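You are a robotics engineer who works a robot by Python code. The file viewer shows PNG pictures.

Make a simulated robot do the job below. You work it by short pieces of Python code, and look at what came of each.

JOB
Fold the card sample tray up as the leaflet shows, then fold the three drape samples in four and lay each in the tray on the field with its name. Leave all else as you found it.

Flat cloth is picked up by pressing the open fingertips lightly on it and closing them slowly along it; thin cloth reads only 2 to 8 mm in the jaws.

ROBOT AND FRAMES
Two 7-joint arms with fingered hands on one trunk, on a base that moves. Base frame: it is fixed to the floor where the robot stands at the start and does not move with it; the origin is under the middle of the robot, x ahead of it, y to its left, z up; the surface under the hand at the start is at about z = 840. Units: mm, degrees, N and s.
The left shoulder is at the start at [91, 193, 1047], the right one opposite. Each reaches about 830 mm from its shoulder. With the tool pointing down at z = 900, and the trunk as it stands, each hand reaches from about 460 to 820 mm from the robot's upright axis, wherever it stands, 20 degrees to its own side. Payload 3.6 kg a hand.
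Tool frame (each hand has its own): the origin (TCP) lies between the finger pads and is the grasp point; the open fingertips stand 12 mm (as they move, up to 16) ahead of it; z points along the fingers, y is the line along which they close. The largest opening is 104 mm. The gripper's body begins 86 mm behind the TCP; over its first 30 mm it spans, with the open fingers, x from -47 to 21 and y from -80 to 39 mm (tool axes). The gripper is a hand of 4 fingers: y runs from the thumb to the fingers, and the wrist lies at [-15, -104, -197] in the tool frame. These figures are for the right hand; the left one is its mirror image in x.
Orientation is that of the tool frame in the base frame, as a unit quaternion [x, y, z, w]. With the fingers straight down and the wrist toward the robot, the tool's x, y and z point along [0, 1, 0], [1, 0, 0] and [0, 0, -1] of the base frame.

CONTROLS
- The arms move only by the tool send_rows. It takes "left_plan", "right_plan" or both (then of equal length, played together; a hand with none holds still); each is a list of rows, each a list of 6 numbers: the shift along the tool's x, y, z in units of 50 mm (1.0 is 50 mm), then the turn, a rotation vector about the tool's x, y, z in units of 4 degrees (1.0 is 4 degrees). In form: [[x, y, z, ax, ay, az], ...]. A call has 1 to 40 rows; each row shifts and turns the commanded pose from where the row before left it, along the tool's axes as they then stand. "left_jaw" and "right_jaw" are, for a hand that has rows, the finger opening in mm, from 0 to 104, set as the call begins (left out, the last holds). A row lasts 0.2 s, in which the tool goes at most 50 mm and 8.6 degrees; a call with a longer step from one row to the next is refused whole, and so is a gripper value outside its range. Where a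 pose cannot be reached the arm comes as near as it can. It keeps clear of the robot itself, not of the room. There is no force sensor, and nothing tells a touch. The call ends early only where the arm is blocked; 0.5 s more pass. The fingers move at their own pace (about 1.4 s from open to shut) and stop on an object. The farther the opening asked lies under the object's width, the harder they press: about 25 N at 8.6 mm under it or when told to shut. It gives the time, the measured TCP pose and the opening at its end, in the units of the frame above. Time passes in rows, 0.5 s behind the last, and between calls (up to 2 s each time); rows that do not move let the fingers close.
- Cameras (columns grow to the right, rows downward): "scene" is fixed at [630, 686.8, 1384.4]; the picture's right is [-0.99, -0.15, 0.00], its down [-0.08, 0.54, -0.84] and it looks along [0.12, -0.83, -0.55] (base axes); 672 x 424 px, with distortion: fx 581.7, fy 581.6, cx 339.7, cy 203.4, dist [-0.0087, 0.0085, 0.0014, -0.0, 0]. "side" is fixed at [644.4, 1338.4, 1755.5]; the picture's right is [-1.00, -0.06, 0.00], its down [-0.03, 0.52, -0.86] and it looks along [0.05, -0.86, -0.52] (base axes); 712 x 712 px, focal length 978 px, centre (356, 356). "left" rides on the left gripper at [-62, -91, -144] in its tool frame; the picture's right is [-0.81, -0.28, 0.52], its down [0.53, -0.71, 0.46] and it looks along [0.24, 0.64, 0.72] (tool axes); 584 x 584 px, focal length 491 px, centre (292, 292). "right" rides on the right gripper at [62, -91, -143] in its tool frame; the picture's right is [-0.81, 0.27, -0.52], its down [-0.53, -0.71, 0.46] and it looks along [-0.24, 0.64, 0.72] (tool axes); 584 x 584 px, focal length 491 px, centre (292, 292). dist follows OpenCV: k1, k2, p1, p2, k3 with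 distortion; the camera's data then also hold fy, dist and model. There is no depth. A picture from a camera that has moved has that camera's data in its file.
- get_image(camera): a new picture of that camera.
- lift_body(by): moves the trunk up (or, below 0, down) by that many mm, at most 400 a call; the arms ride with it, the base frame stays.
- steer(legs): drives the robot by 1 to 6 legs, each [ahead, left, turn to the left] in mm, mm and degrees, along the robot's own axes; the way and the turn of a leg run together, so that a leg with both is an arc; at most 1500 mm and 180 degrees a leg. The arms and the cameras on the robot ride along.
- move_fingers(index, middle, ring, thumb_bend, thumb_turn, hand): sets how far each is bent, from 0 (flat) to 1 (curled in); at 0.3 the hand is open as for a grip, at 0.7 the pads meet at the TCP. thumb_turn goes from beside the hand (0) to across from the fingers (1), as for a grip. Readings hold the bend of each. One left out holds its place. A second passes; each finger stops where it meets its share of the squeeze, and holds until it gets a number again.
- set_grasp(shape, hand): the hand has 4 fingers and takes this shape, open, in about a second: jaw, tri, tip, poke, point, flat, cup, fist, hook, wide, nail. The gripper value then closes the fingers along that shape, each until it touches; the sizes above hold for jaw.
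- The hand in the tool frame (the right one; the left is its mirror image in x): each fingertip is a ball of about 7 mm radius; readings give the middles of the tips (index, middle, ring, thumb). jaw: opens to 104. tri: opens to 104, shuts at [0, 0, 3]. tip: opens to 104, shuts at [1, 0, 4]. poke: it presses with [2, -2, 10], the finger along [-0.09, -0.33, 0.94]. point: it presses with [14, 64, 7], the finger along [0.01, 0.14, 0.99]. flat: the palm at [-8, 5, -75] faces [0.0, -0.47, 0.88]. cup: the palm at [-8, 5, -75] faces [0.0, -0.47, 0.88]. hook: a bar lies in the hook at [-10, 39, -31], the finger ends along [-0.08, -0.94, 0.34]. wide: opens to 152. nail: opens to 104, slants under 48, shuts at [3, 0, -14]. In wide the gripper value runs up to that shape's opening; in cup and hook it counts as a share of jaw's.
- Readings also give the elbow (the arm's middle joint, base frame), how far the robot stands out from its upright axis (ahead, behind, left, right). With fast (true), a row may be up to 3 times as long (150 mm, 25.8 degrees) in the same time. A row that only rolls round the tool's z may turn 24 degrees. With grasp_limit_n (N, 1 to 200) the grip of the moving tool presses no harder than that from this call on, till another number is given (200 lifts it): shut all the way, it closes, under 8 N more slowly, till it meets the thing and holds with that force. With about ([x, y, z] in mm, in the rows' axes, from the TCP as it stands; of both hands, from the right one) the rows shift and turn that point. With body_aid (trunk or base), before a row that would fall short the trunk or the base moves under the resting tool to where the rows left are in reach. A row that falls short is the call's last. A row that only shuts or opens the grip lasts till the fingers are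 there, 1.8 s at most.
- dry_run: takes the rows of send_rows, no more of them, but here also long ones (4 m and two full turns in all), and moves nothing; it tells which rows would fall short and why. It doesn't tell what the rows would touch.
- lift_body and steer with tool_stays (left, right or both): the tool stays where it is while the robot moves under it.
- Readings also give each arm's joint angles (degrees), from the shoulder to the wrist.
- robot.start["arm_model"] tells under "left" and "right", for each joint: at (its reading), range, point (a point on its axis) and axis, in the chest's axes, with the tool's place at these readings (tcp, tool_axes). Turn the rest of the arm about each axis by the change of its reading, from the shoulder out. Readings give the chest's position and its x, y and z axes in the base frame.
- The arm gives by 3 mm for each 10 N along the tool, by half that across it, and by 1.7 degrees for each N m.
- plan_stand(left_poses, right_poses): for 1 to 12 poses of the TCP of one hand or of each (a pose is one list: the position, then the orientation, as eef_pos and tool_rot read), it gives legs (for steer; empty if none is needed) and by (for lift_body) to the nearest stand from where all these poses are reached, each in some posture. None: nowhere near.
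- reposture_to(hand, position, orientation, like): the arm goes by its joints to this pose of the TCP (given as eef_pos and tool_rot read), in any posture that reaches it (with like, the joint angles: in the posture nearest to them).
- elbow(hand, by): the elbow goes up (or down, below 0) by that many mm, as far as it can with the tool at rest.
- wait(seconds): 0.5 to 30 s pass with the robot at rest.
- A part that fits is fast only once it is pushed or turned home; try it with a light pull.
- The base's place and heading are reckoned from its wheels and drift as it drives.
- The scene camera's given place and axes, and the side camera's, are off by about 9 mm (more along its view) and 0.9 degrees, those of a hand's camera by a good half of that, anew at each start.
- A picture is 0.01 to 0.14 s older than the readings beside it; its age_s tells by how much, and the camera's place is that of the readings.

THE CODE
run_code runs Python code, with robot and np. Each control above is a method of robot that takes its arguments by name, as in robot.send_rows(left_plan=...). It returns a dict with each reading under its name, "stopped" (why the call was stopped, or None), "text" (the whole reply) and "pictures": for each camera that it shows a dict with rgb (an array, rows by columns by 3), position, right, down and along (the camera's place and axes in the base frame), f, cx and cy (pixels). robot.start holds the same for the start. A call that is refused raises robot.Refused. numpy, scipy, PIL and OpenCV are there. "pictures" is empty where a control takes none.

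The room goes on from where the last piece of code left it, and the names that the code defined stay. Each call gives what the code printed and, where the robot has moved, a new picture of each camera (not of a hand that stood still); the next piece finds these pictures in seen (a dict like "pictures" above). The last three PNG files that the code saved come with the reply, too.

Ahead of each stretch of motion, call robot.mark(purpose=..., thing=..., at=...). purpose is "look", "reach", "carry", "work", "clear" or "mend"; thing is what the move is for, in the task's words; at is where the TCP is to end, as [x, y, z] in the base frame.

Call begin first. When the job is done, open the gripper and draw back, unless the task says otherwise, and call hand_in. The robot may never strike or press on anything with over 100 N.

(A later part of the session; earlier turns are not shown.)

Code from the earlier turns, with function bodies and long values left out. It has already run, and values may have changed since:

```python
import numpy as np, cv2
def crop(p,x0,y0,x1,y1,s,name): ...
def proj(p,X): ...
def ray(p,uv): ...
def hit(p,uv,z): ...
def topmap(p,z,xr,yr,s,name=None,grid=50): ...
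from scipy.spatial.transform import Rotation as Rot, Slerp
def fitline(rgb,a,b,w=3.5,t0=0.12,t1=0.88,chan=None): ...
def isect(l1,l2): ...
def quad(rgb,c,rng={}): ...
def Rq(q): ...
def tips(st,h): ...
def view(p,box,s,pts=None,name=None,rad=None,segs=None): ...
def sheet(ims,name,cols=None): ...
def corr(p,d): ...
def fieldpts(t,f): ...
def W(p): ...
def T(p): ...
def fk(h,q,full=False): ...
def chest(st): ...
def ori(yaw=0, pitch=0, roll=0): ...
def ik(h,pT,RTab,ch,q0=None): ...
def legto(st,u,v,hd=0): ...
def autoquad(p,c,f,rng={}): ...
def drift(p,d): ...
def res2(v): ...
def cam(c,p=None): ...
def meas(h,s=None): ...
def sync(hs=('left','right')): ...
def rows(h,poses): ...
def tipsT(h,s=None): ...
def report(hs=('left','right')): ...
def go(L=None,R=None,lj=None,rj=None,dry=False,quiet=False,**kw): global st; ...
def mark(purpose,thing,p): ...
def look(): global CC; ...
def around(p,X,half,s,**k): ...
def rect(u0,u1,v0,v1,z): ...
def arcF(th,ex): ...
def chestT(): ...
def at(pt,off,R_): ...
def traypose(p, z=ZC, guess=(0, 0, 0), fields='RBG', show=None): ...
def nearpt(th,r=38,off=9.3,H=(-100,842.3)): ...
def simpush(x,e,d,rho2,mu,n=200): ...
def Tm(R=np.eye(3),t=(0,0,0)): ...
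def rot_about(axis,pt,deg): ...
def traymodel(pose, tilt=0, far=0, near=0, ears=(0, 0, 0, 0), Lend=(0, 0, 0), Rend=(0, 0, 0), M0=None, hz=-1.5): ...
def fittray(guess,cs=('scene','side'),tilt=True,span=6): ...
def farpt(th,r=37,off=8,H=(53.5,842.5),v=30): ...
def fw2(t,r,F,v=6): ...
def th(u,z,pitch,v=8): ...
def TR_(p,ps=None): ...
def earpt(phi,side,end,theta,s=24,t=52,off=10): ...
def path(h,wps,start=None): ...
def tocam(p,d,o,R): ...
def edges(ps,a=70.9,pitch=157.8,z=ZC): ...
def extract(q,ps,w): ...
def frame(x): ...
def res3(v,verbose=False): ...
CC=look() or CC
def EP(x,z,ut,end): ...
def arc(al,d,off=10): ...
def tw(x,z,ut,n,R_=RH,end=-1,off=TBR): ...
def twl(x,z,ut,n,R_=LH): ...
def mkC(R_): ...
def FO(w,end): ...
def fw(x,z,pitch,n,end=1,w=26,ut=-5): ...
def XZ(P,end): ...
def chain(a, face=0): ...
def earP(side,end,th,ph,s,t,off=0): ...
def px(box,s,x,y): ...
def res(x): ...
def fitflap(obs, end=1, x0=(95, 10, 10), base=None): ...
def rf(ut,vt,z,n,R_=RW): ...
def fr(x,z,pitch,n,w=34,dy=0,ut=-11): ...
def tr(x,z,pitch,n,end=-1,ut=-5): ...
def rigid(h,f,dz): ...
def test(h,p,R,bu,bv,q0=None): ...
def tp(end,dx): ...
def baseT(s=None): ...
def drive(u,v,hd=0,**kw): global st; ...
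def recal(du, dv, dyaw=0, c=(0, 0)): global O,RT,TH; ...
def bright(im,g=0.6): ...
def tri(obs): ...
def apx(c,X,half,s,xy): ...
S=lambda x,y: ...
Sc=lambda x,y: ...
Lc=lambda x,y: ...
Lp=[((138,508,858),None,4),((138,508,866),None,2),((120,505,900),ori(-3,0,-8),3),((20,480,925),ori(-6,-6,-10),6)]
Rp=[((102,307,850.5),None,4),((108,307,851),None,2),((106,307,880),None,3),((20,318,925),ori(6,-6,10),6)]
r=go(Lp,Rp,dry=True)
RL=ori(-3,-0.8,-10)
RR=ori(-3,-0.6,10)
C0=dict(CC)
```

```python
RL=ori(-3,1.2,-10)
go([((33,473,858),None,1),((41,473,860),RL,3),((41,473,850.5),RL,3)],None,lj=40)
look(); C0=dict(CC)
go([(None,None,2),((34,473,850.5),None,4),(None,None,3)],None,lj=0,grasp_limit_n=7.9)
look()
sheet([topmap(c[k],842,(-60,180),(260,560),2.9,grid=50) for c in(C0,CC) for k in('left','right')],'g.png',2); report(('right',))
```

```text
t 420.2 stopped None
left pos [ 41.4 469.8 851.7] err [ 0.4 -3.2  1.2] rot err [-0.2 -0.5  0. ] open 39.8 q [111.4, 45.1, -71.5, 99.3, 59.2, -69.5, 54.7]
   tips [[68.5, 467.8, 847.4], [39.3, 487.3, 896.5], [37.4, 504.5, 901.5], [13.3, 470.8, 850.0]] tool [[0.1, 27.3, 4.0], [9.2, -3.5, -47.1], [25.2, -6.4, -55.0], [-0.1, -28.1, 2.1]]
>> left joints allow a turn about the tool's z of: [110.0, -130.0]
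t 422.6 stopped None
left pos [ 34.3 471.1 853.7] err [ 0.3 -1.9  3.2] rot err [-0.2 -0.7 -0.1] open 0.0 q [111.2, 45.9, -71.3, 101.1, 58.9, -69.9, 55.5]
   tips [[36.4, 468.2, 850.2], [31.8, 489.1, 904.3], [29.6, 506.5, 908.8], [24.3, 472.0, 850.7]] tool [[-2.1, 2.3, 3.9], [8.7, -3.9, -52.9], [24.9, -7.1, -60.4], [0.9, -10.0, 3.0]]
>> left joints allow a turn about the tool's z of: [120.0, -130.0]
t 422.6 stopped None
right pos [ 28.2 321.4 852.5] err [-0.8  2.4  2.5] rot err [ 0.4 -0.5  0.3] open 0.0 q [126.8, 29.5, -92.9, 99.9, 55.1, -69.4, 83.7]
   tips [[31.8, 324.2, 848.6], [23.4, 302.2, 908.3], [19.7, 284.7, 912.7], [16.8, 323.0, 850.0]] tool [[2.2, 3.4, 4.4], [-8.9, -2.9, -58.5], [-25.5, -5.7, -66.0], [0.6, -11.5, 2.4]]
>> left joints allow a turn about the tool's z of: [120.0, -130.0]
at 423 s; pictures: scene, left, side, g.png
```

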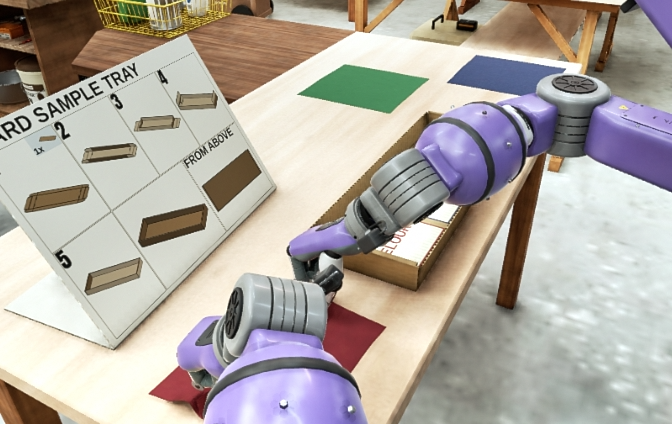

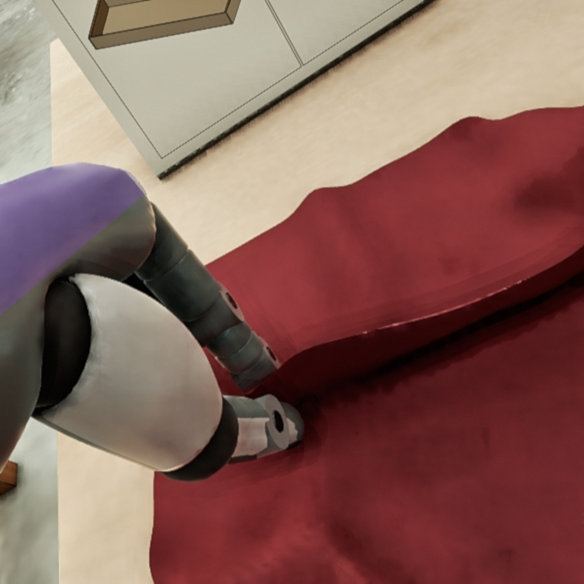

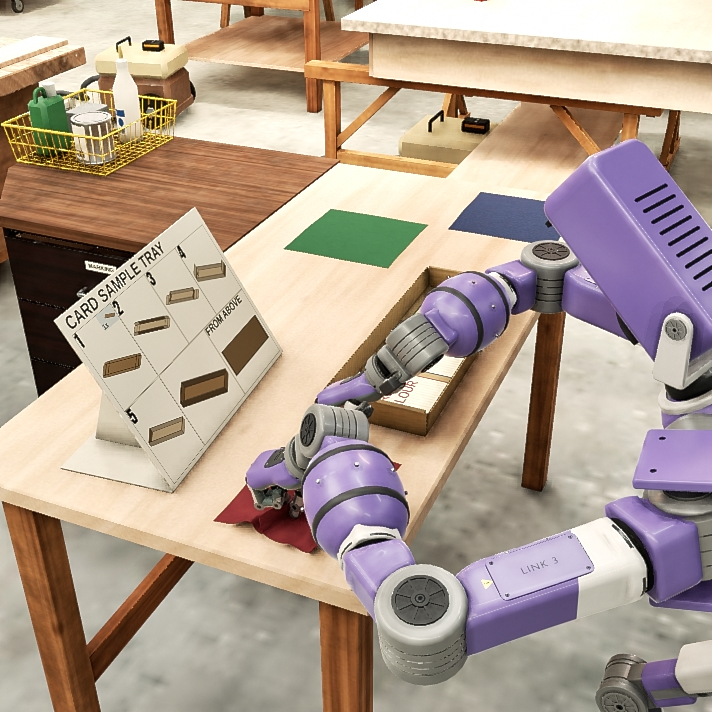

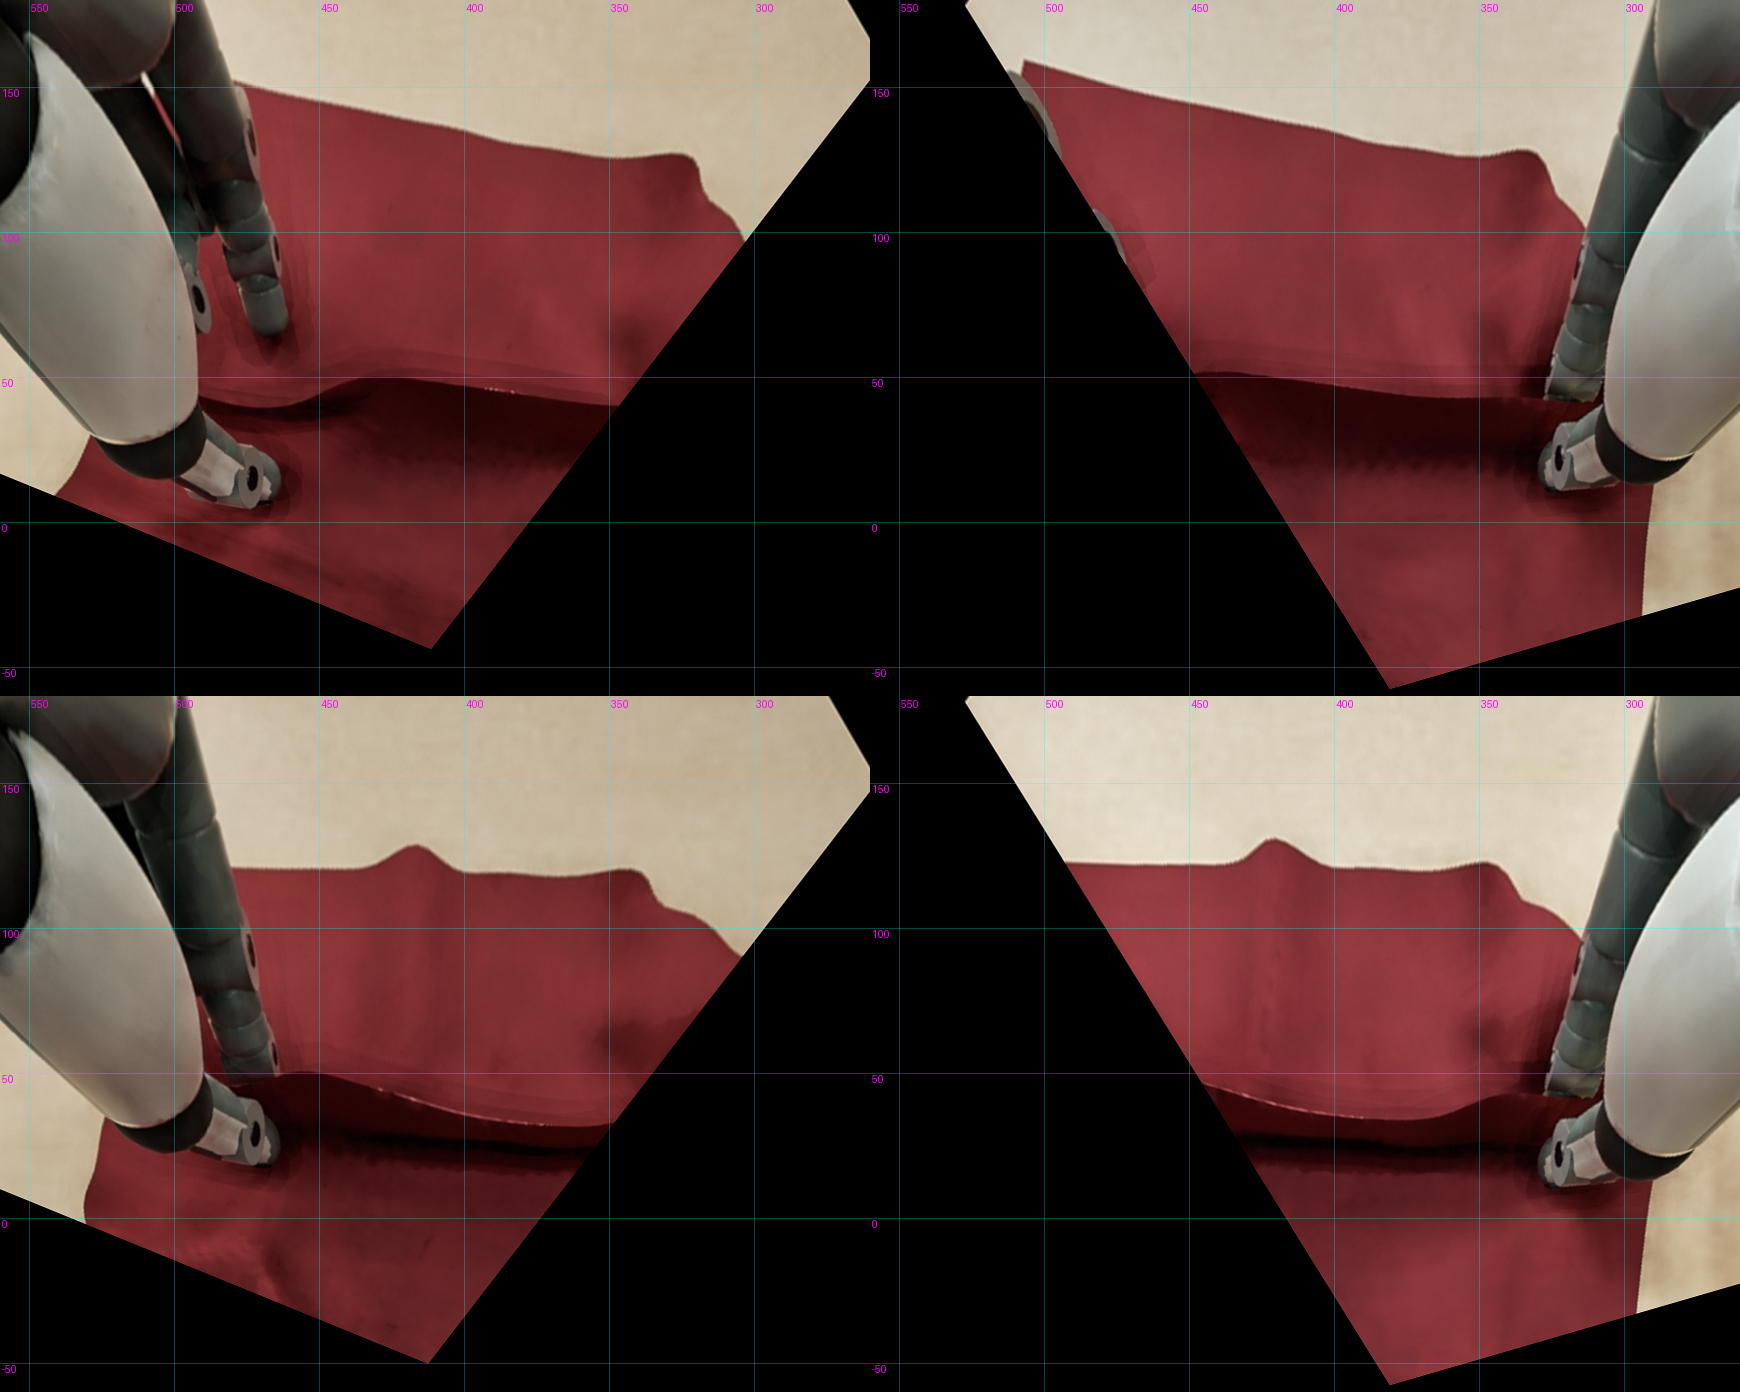

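```python
mark('work','red velour sample',(100,319,975))
go([((34,473,862),None,2),((45,474,930),ori(-1,-2,-10),4),((100,474,977),ori(0,-5,-10),5)],[((29,319,862),None,2),((43,318,929),ori(-1,-2,10),4),((100,318,975),ori(0,-5,10),5)])
look()
sheet([bright(view(CC['left'],(200,200,584,584),2.3),0.55),bright(view(CC['right'],(0,200,384,584),2.3),0.55),bright(around(CC['side'],(100,430,910),80,5.5),0.55),bright(around(CC['scene'],(100,400,910),110,4),0.55)],'e.png',2)
```

```text
t 425.3 stopped None
left pos [ 99.6 470.5 977.3] err [-0.4 -3.5  0.3] rot err [ 0.  -0.3  0.2] open 0.0 q [123.8, 37.4, -67.5, 85.3, 62.5, -75.3, 48.6]
   tips [[102.2, 467.8, 974.1], [91.7, 490.1, 1032.9], [89.1, 506.3, 1037.9], [89.0, 471.0, 973.0]] tool [[-2.1, 2.3, 3.9], [9.6, -2.6, -58.6], [24.6, -4.7, -66.6], [1.1, -11.0, 3.1]]
right pos [ 97.7 318.7 978.3] err [-2.3  0.7  3.3] rot err [ 0.  -0.1 -0.2] open 0.0 q [136.2, 23.6, -86.7, 80.3, 66.8, -69.1, 64.1]
   tips [[101.4, 321.7, 974.7], [89.8, 299.8, 1033.9], [86.5, 282.1, 1038.1], [86.4, 319.8, 975.0]] tool [[2.2, 3.4, 4.4], [-8.9, -2.9, -58.5], [-25.5, -5.7, -66.0], [0.6, -11.5, 2.4]]
>> left joints allow a turn about the tool's z of: [80.0, -90.0]
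>> right joints allow a turn about the tool's z of: [70.0, -90.0]
at 427 s; pictures: scene, right, left, side, e.png
```

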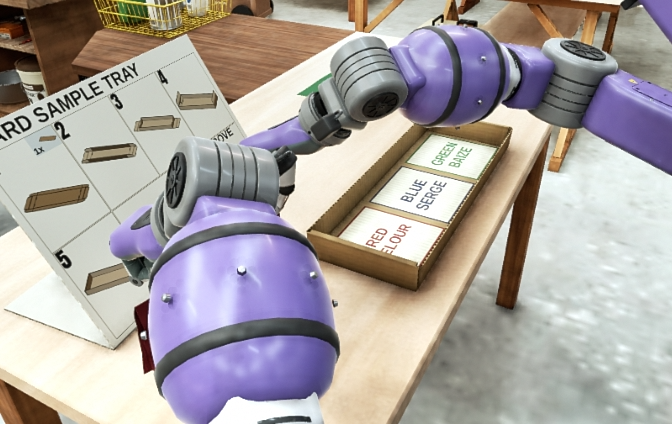

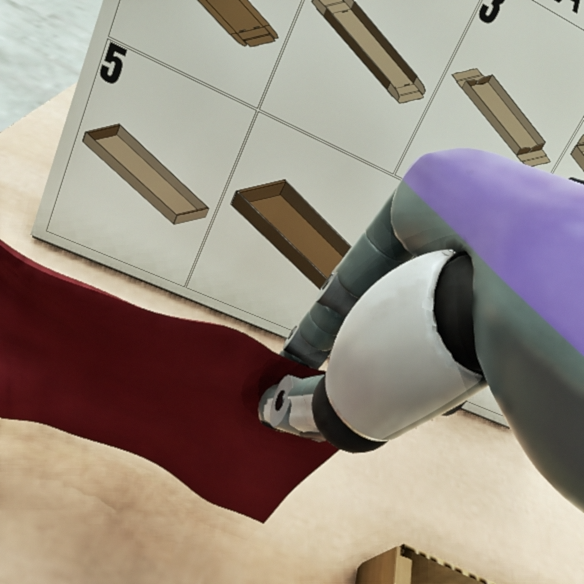

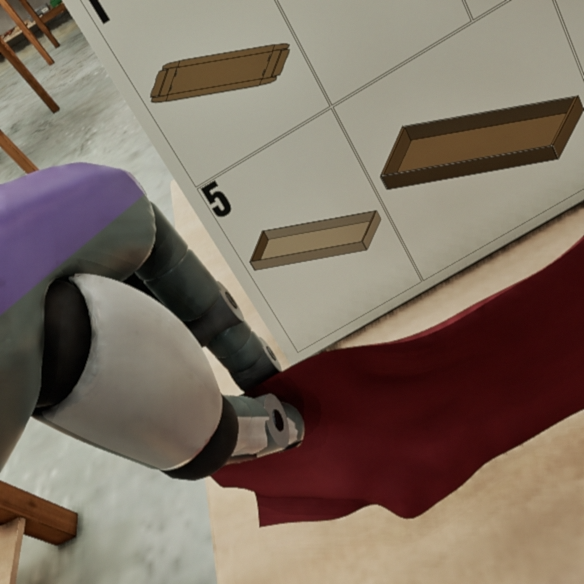

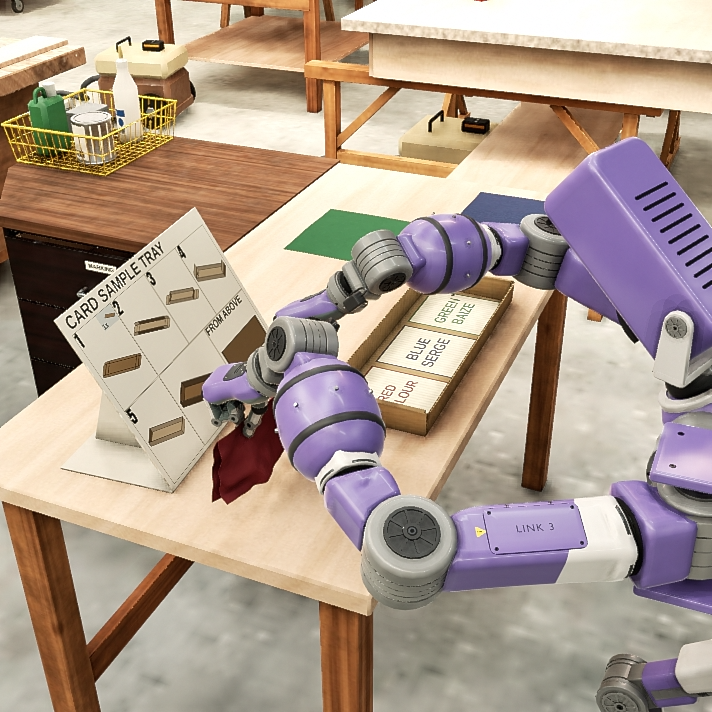

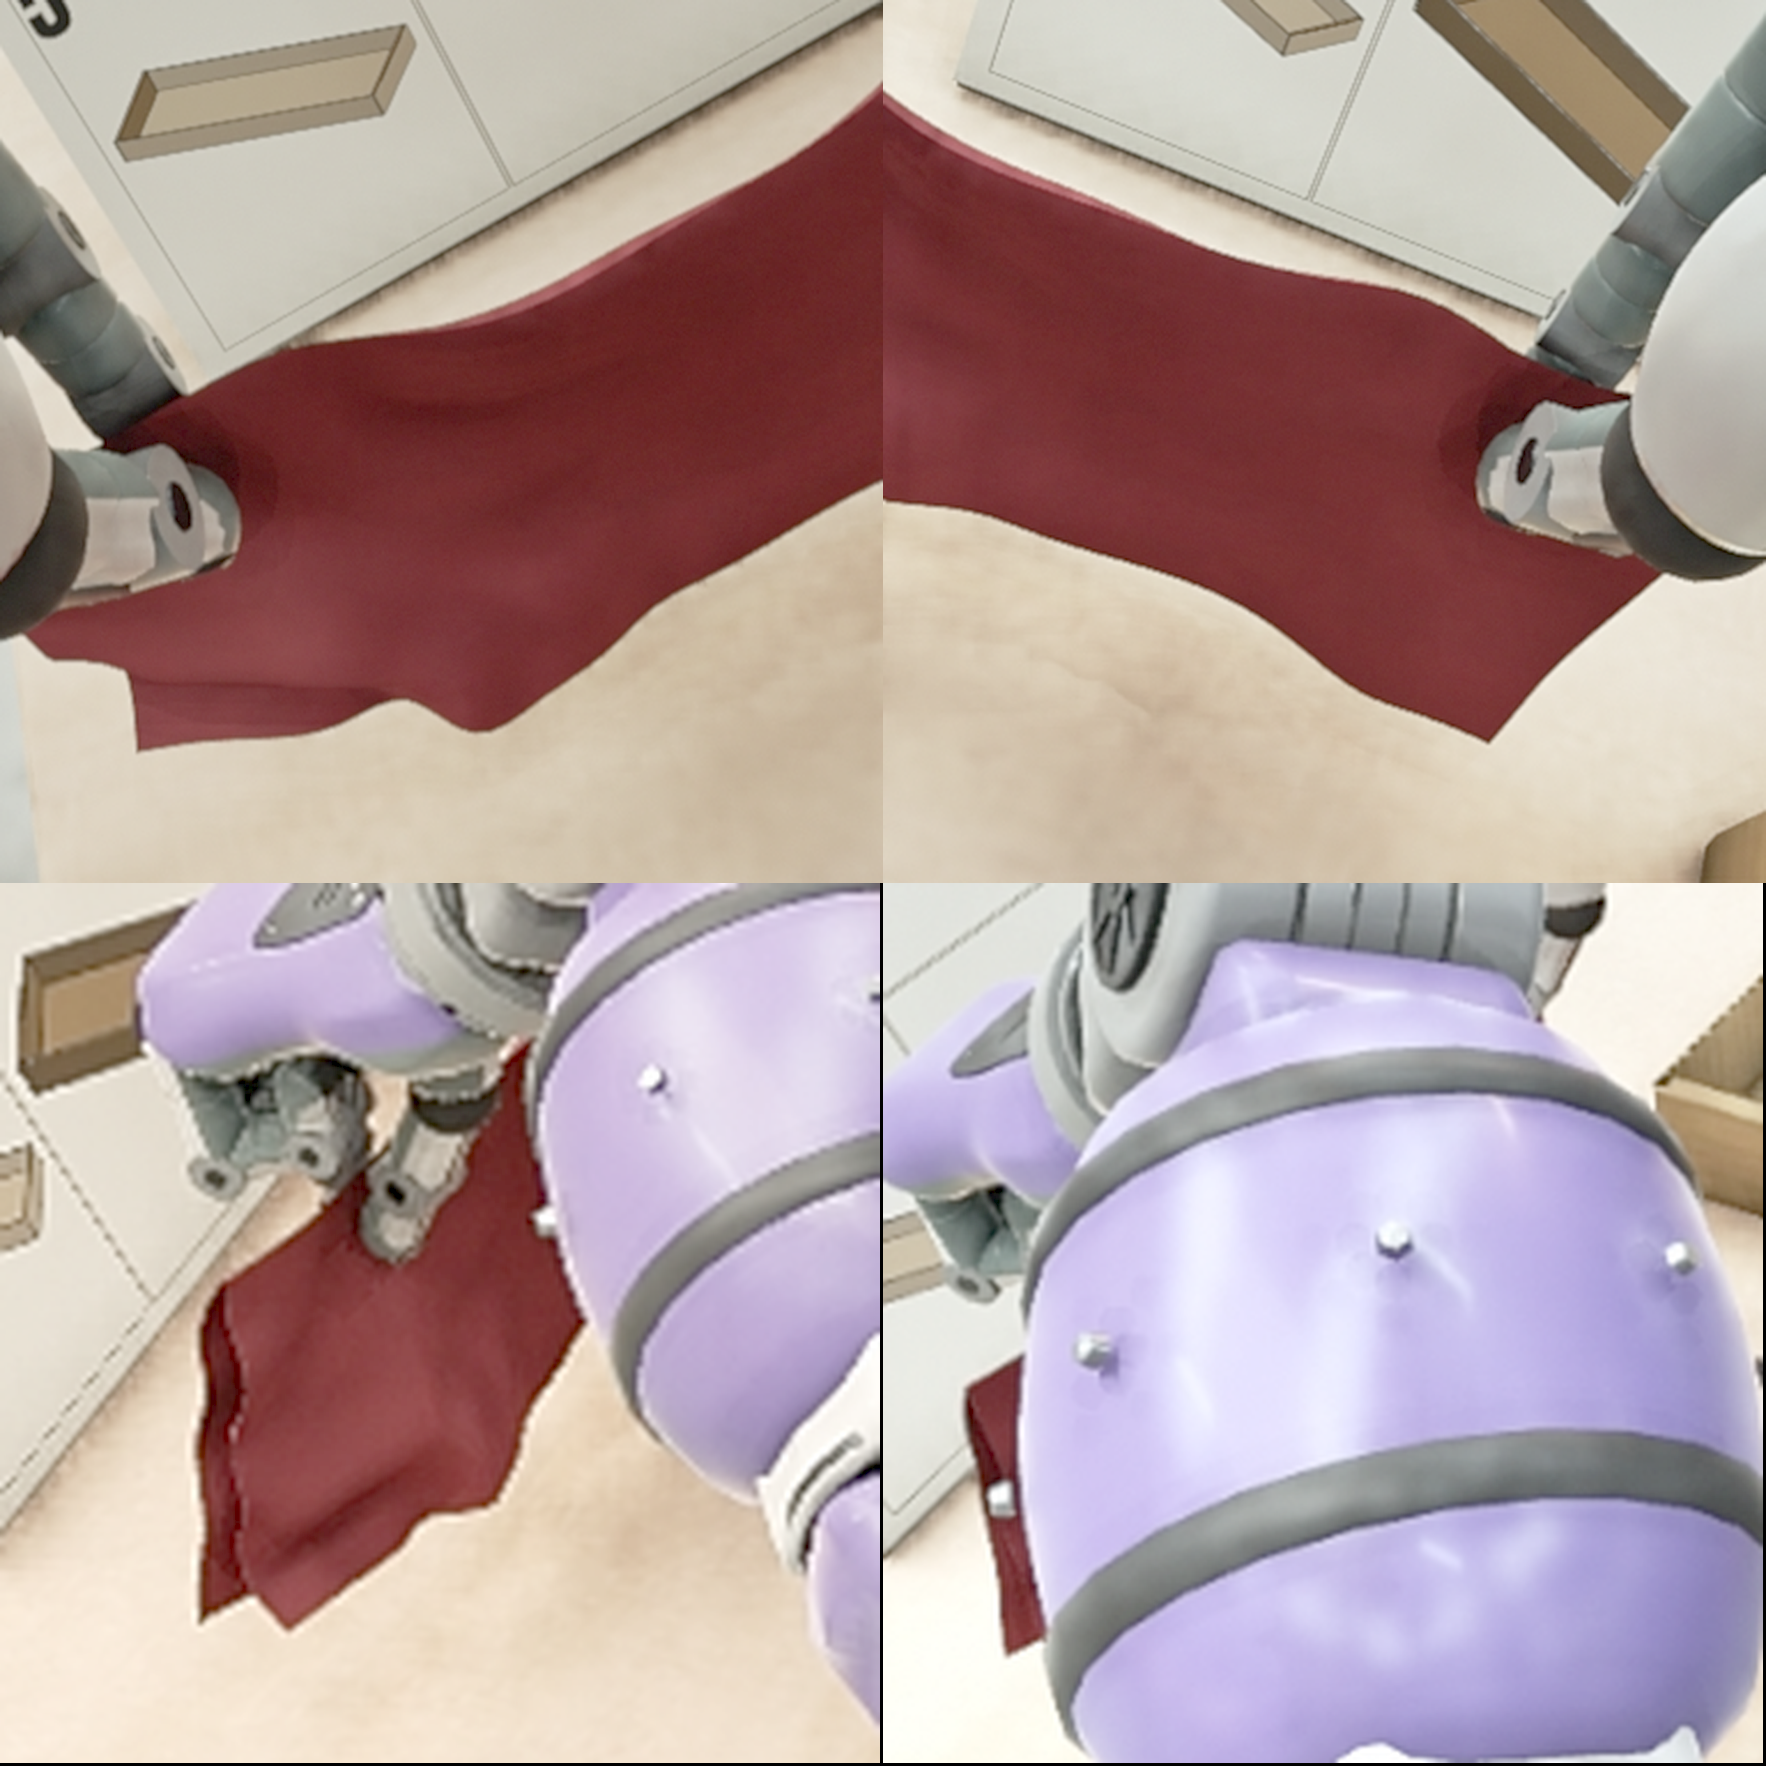

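```python
Sx=lambda x,y:('side',apx('side',(100,430,910),80,5.5,(x,y-883)))
print('near-left',tri([Sx(289,1632),('left',(259.5,526))]))
print('far-left',tri([Sx(201,1622),('scene',apx('scene',(100,400,910),110,4,(1006-883,1655-883)))]))
print('wave',tri([Sx(497,1503),('left',(408,517))]))
print('near-right',[hit(CC['right'],np.array((263,523.)),z).round(0).tolist() for z in(860,870,880,890)])
```

```text
near-left (array([ 98.5, 521.9, 879.8]), [1.6, 4.7])
far-left (array([125. , 518.4, 871.3]), [0.7, 0.8])
wave (array([ 76.8, 451.1, 874.8]), [1.0, 3.4])
near-right [[89.0, 285.0, 860.0], [85.0, 287.0, 870.0], [81.0, 290.0, 880.0], [78.0, 293.0, 890.0]]
at 427 s; pictures: none, as the robot has not moved
```

```python
prof=[(90,940,-7,3),(48,922,-11,3),(5,897,-16,3),(-28,873,-20,3),(-40,864,-22,2)]
Lp=[((u,474,z+1),ori(0,p,-10),n) for u,z,p,n in prof]
Rp=[((u+1,318,z-2),ori(0,p,10),n) for u,z,p,n in prof]
r=go(Lp,Rp,dry=True)
if 'every row' in r['text']:
    go(Lp,Rp)
    look()
    sheet([topmap(CC[c],843,(-110,120),(230,560),2.7,grid=50) for c in('left','right','scene','side')],'g.png',2)
```

```text
left rows 14 max step [17.1  1.7]
right rows 14 max step [17.2  1.7]
every row is in reach
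left fingertips at the last pose, as now bent (base frame): [[750.0, 301.0, 861.0], [731.0, 331.0, 914.0], [734.0, 348.0, 918.0], [739.0, 308.0, 856.0]]
right fingertips at the last pose, as now bent (base frame): [[701.0, 164.0, 861.0], [667.0, 153.0, 914.0], [658.0, 138.0, 918.0], [688.0, 166.0, 857.0]]
t 430.0 stopped None
left pos [-39.4 471.4 863.9] err [ 0.6 -2.6 -1.1] rot err [ 0.2 -0.5  0. ] open 0.0 q [99.9, 59.7, -72.4, 134.5, 22.4, -70.1, 81.6]
   tips [[-35.9, 468.7, 861.6], [-63.2, 490.9, 914.8], [-67.2, 507.0, 918.9], [-47.1, 471.4, 857.1]] tool [[-2.1, 2.3, 3.9], [9.6, -2.6, -58.6], [24.6, -4.7, -66.6], [0.6, -9.7, 3.3]]
right pos [-39.2 319.2 863. ] err [-0.2  1.2  1. ] rot err [ 0.2 -0.3 -0.2] open 0.0 q [122.4, 36.2, -97.4, 128.4, 21.9, -81.4, 102.5]
   tips [[-33.6, 321.7, 861.0], [-63.2, 300.2, 913.7], [-67.6, 282.6, 916.8], [-48.9, 320.3, 856.5]] tool [[1.8, 4.4, 4.4], [-8.9, -2.9, -58.5], [-25.5, -5.7, -66.0], [0.6, -11.5, 2.4]]
>> left joints allow a turn about the tool's z of: [50.0, -90.0]
>> right joints allow a turn about the tool's z of: [80.0, -80.0]
at 430 s; pictures: scene, right, left, side, g.png
```

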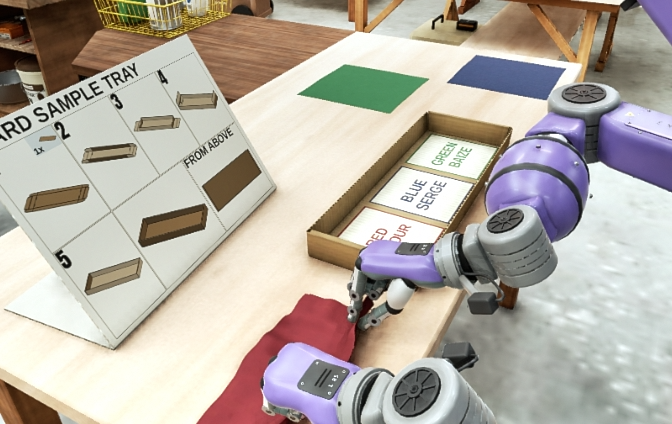

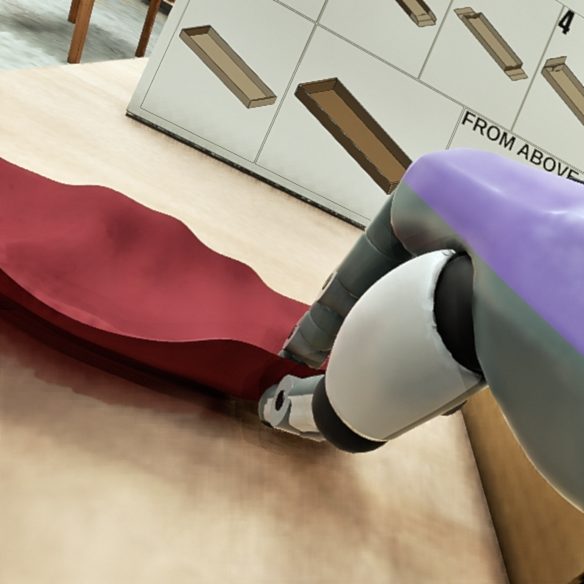

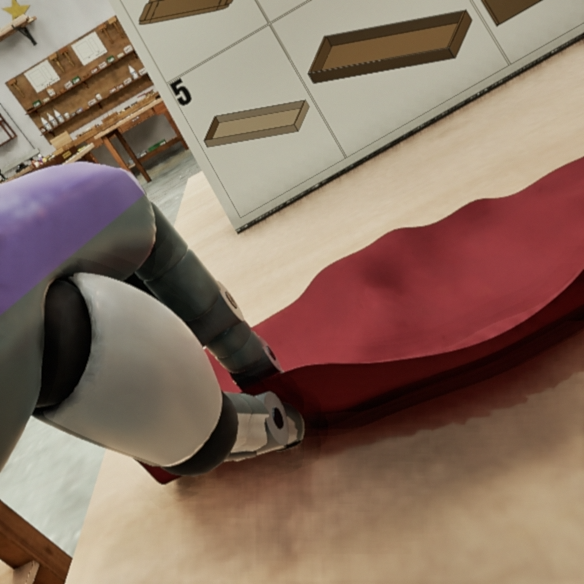

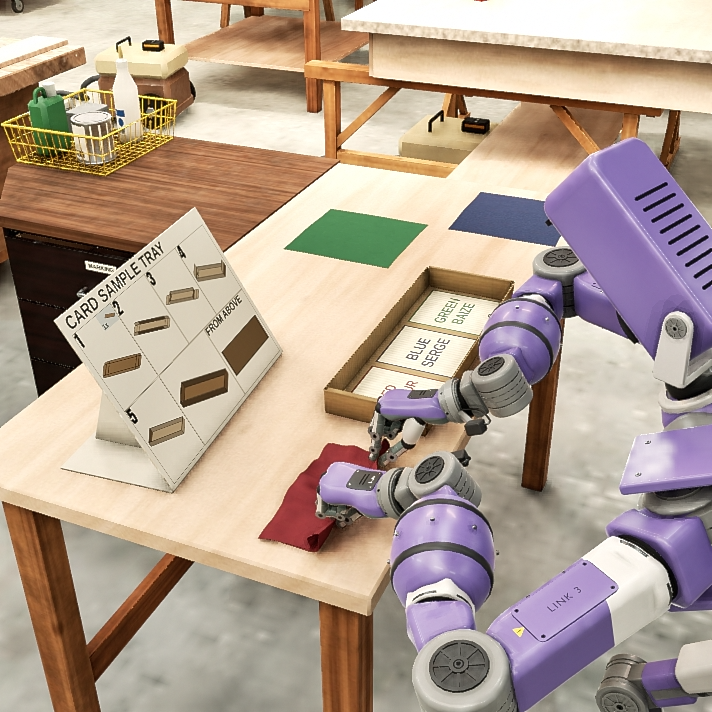

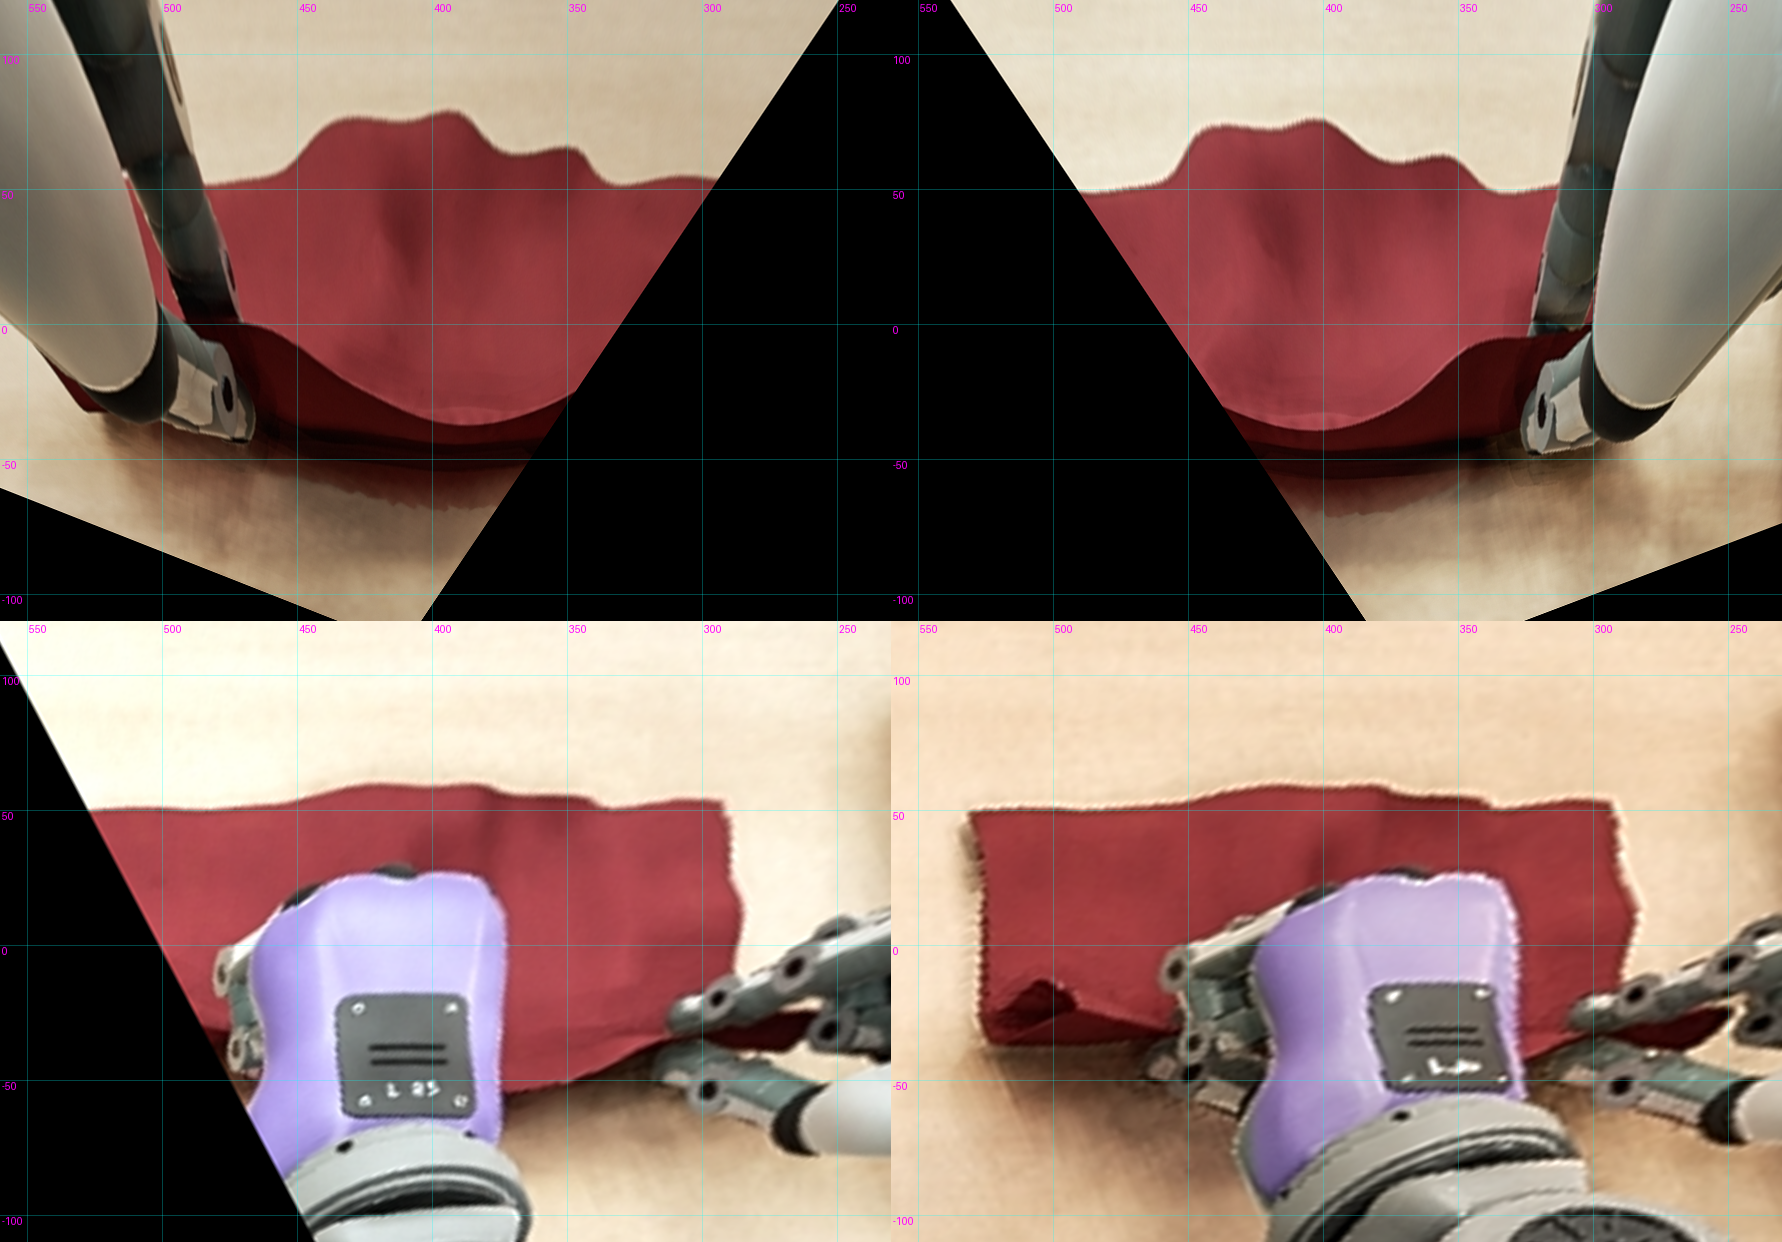

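```python
cp,cR=chestT(); b0=baseT()[0]; print(cp.round(),b0)
def test(h,p,R,bu,bv,q0=(110,35,-60,70,100,-80,-45)):
    ch=(cp+[bu-b0[0],bv-b0[1],0],cR); q,e,m=ik(h,p,R,ch,np.array(q0,float)); return q.round(0).astype(int).tolist(),round(float(e),1),round(m)
def lean(yaw,pitch,toward):   # toward>0: top of the hand leans away from the robot (+u)
    return Rot.from_euler('y',toward,degrees=True).as_matrix()@ori(yaw,pitch,0)
for near in('left','right'):
  for bu,bv in((-545,270),(-520,250)):
    print('near',near,bu,bv)
    for h,yaw in(('left',-90),('right',90)):
        du,ln=(-40,-14) if h==near else (40,6)
        print('  ',h,[test(h,(uc+du,v,z),lean(yaw,0,ln),bu,bv) for uc,v,z in((-6,408,852),(0,380,980),(6,40,866))])
```

```text
[-509.  339. 1062.] [-581.5709835  339.3579122]
near left -545 270
   left [([101, 58, -60, 113, 96, -67, -45], 0.0, 31), ([120, 50, -59, 107, 104, -78, -36], 0.0, 37), ([118, -2, -79, 79, 75, -61, -14], 0.0, 21)]
   right [([117, -2, -71, 47, 100, -75, -43], 0.0, 21), ([130, -2, -67, 41, 106, -86, -42], 0.0, 21), ([118, 40, -71, 56, 114, -93, -70], 0.0, 22)]
near left -520 250
   left [([97, 64, -57, 118, 98, -66, -46], 0.0, 26), ([118, 56, -57, 113, 107, -79, -36], 0.0, 31), ([117, 2, -78, 89, 72, -63, -8], 0.0, 25)]
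   right [([116, -1, -72, 55, 99, -72, -37], 0.0, 22), ([129, 0, -68, 51, 106, -83, -35], 0.0, 23), ([115, 45, -70, 69, 115, -89, -63], 0.0, 26)]
near right -545 270
   left [([113, 37, -68, 69, 110, -85, -57], 0.0, 30), ([128, 30, -69, 61, 115, -94, -50], 0.0, 21), ([126, -23, -90, 15, 123, -69, -55], 13.2, 0)]
   right [([112, 14, -75, 97, 73, -64, -13], 0.0, 37), ([126, 15, -68, 95, 88, -73, -15], 0.0, 38), ([99, 66, -54, 104, 106, -72, -61], 0.0, 40)]
near right -520 250
   left [([112, 43, -68, 77, 112, -84, -56], 0.0, 31), ([127, 37, -68, 71, 117, -93, -47], 0.0, 22), ([121, -15, -72, 33, 101, -74, -44], 0.0, 8)]
   right [([113, 11, -77, 100, 70, -64, -7], 0.0, 34), ([127, 13, -69, 98, 86, -73, -9], 0.0, 36), ([97, 68, -53, 112, 105, -70, -56], 0.0, 32)]
at 430 s; pictures: none, as the robot has not moved
```

```python
RLn=lean(-90,1.0,-14); RRf=lean(90,1.0,6)
Lp=[((-48,474,863),ori(0,-16,-10),2),((-92,474,861),ori(0,-6,-10),4),((-104,482,890),ori(-8,-4,-10),2),((-107,587,925),RLn,12)]
Rp=[((-47,318,861),ori(0,-16,10),2),((-91,318,859),ori(0,-6,10),4),((-100,320,890),ori(8,-4,10),2),((-27,407,925),RRf,12)]
r=go(Lp,Rp,dry=True)
if 'every row' in r['text']:
    mark('clear','red velour sample',(-27,407,925))
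    go(Lp,Rp,lj=36,rj=36)
    mark('reach','red velour sample',(34,408,852))
    drive(-520,250)
    look()
    sheet([topmap(CC[c],843,(-110,120),(230,560),2.7,grid=50) for c in('left','right','scene','side')],'g.png',2)
```

```text
left rows 20 max step [17.3  7. ]
right rows 20 max step [17.3  6.9]
every row is in reach
left fingertips at the last pose, as now bent (base frame): [[720.0, 432.0, 918.0], [717.0, 438.0, 982.0], [730.0, 434.0, 993.0], [727.0, 443.0, 919.0]]
right fingertips at the last pose, as now bent (base frame): [[736.0, 247.0, 923.0], [750.0, 235.0, 984.0], [765.0, 228.0, 990.0], [733.0, 232.0, 924.0]]
t 434.6 stopped None
left pos [-107.   585.1  922.7] err [ 0.  -1.9 -2.3] rot err [-0.1 -0.3 -0.2] open 37.6 q [111.5, 74.8, -61.5, 110.8, 114.3, -73.9, -59.4]
   tips [[-106.0, 560.0, 918.0], [-111.5, 586.8, 969.6], [-96.5, 591.4, 982.3], [-106.3, 611.0, 920.7]] tool [[-0.1, 25.2, 4.4], [7.2, -2.4, -46.5], [24.9, -7.2, -55.1], [0.1, -25.9, 2.5]]
right pos [-28.  408.5 925.7] err [-1.   1.5  0.7] rot err [ 0.1 -0.1  0.1] open 38.2 q [126.6, 13.8, -78.2, 67.7, 112.2, -75.4, -35.4]
   tips [[-29.4, 433.6, 920.7], [-14.4, 406.0, 971.2], [2.5, 402.4, 977.8], [-28.6, 382.6, 923.3]] tool [[0.8, 25.2, 4.7], [-8.9, -3.2, -46.6], [-25.0, -7.0, -54.9], [0.4, -25.8, 2.9]]
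>> left joints allow a turn about the tool's z of: [140.0, -100.0]
>> right joints allow a turn about the tool's z of: [160.0, -40.0]
leg [ 61.8 -89.2   0.4]
(array([-518.22940651,  250.06533342]), np.float64(0.26419277640818706))
t 436.3 stopped None
left pos [-44.7 498.5 923. ] err [ 0.  -1.9 -2.3] rot err [-0.1 -0.3 -0.2] open 37.6 q [111.5, 74.7, -61.6, 110.8, 114.2, -73.9, -59.1]
   tips [[-43.5, 473.4, 918.3], [-49.1, 500.1, 969.9], [-34.1, 504.9, 982.6], [-44.3, 524.4, 921.0]] tool [[-0.1, 25.2, 4.4], [7.2, -2.4, -46.5], [24.9, -7.2, -55.1], [0.1, -25.9, 2.5]]
right pos [ 35.4 320.9 927. ] err [-1.   1.5  0.7] rot err [ 0.1 -0.1  0.1] open 38.2 q [126.6, 13.9, -78.3, 67.8, 112.0, -75.2, -35.2]
   tips [[34.1, 346.0, 922.0], [49.0, 318.5, 972.5], [65.8, 314.9, 979.2], [34.8, 295.1, 924.6]] tool [[0.8, 25.2, 4.7], [-8.9, -3.2, -46.6], [-25.0, -7.0, -54.9], [0.4, -25.8, 2.9]]
at 436 s; pictures: scene, right, left, side, g.png
```

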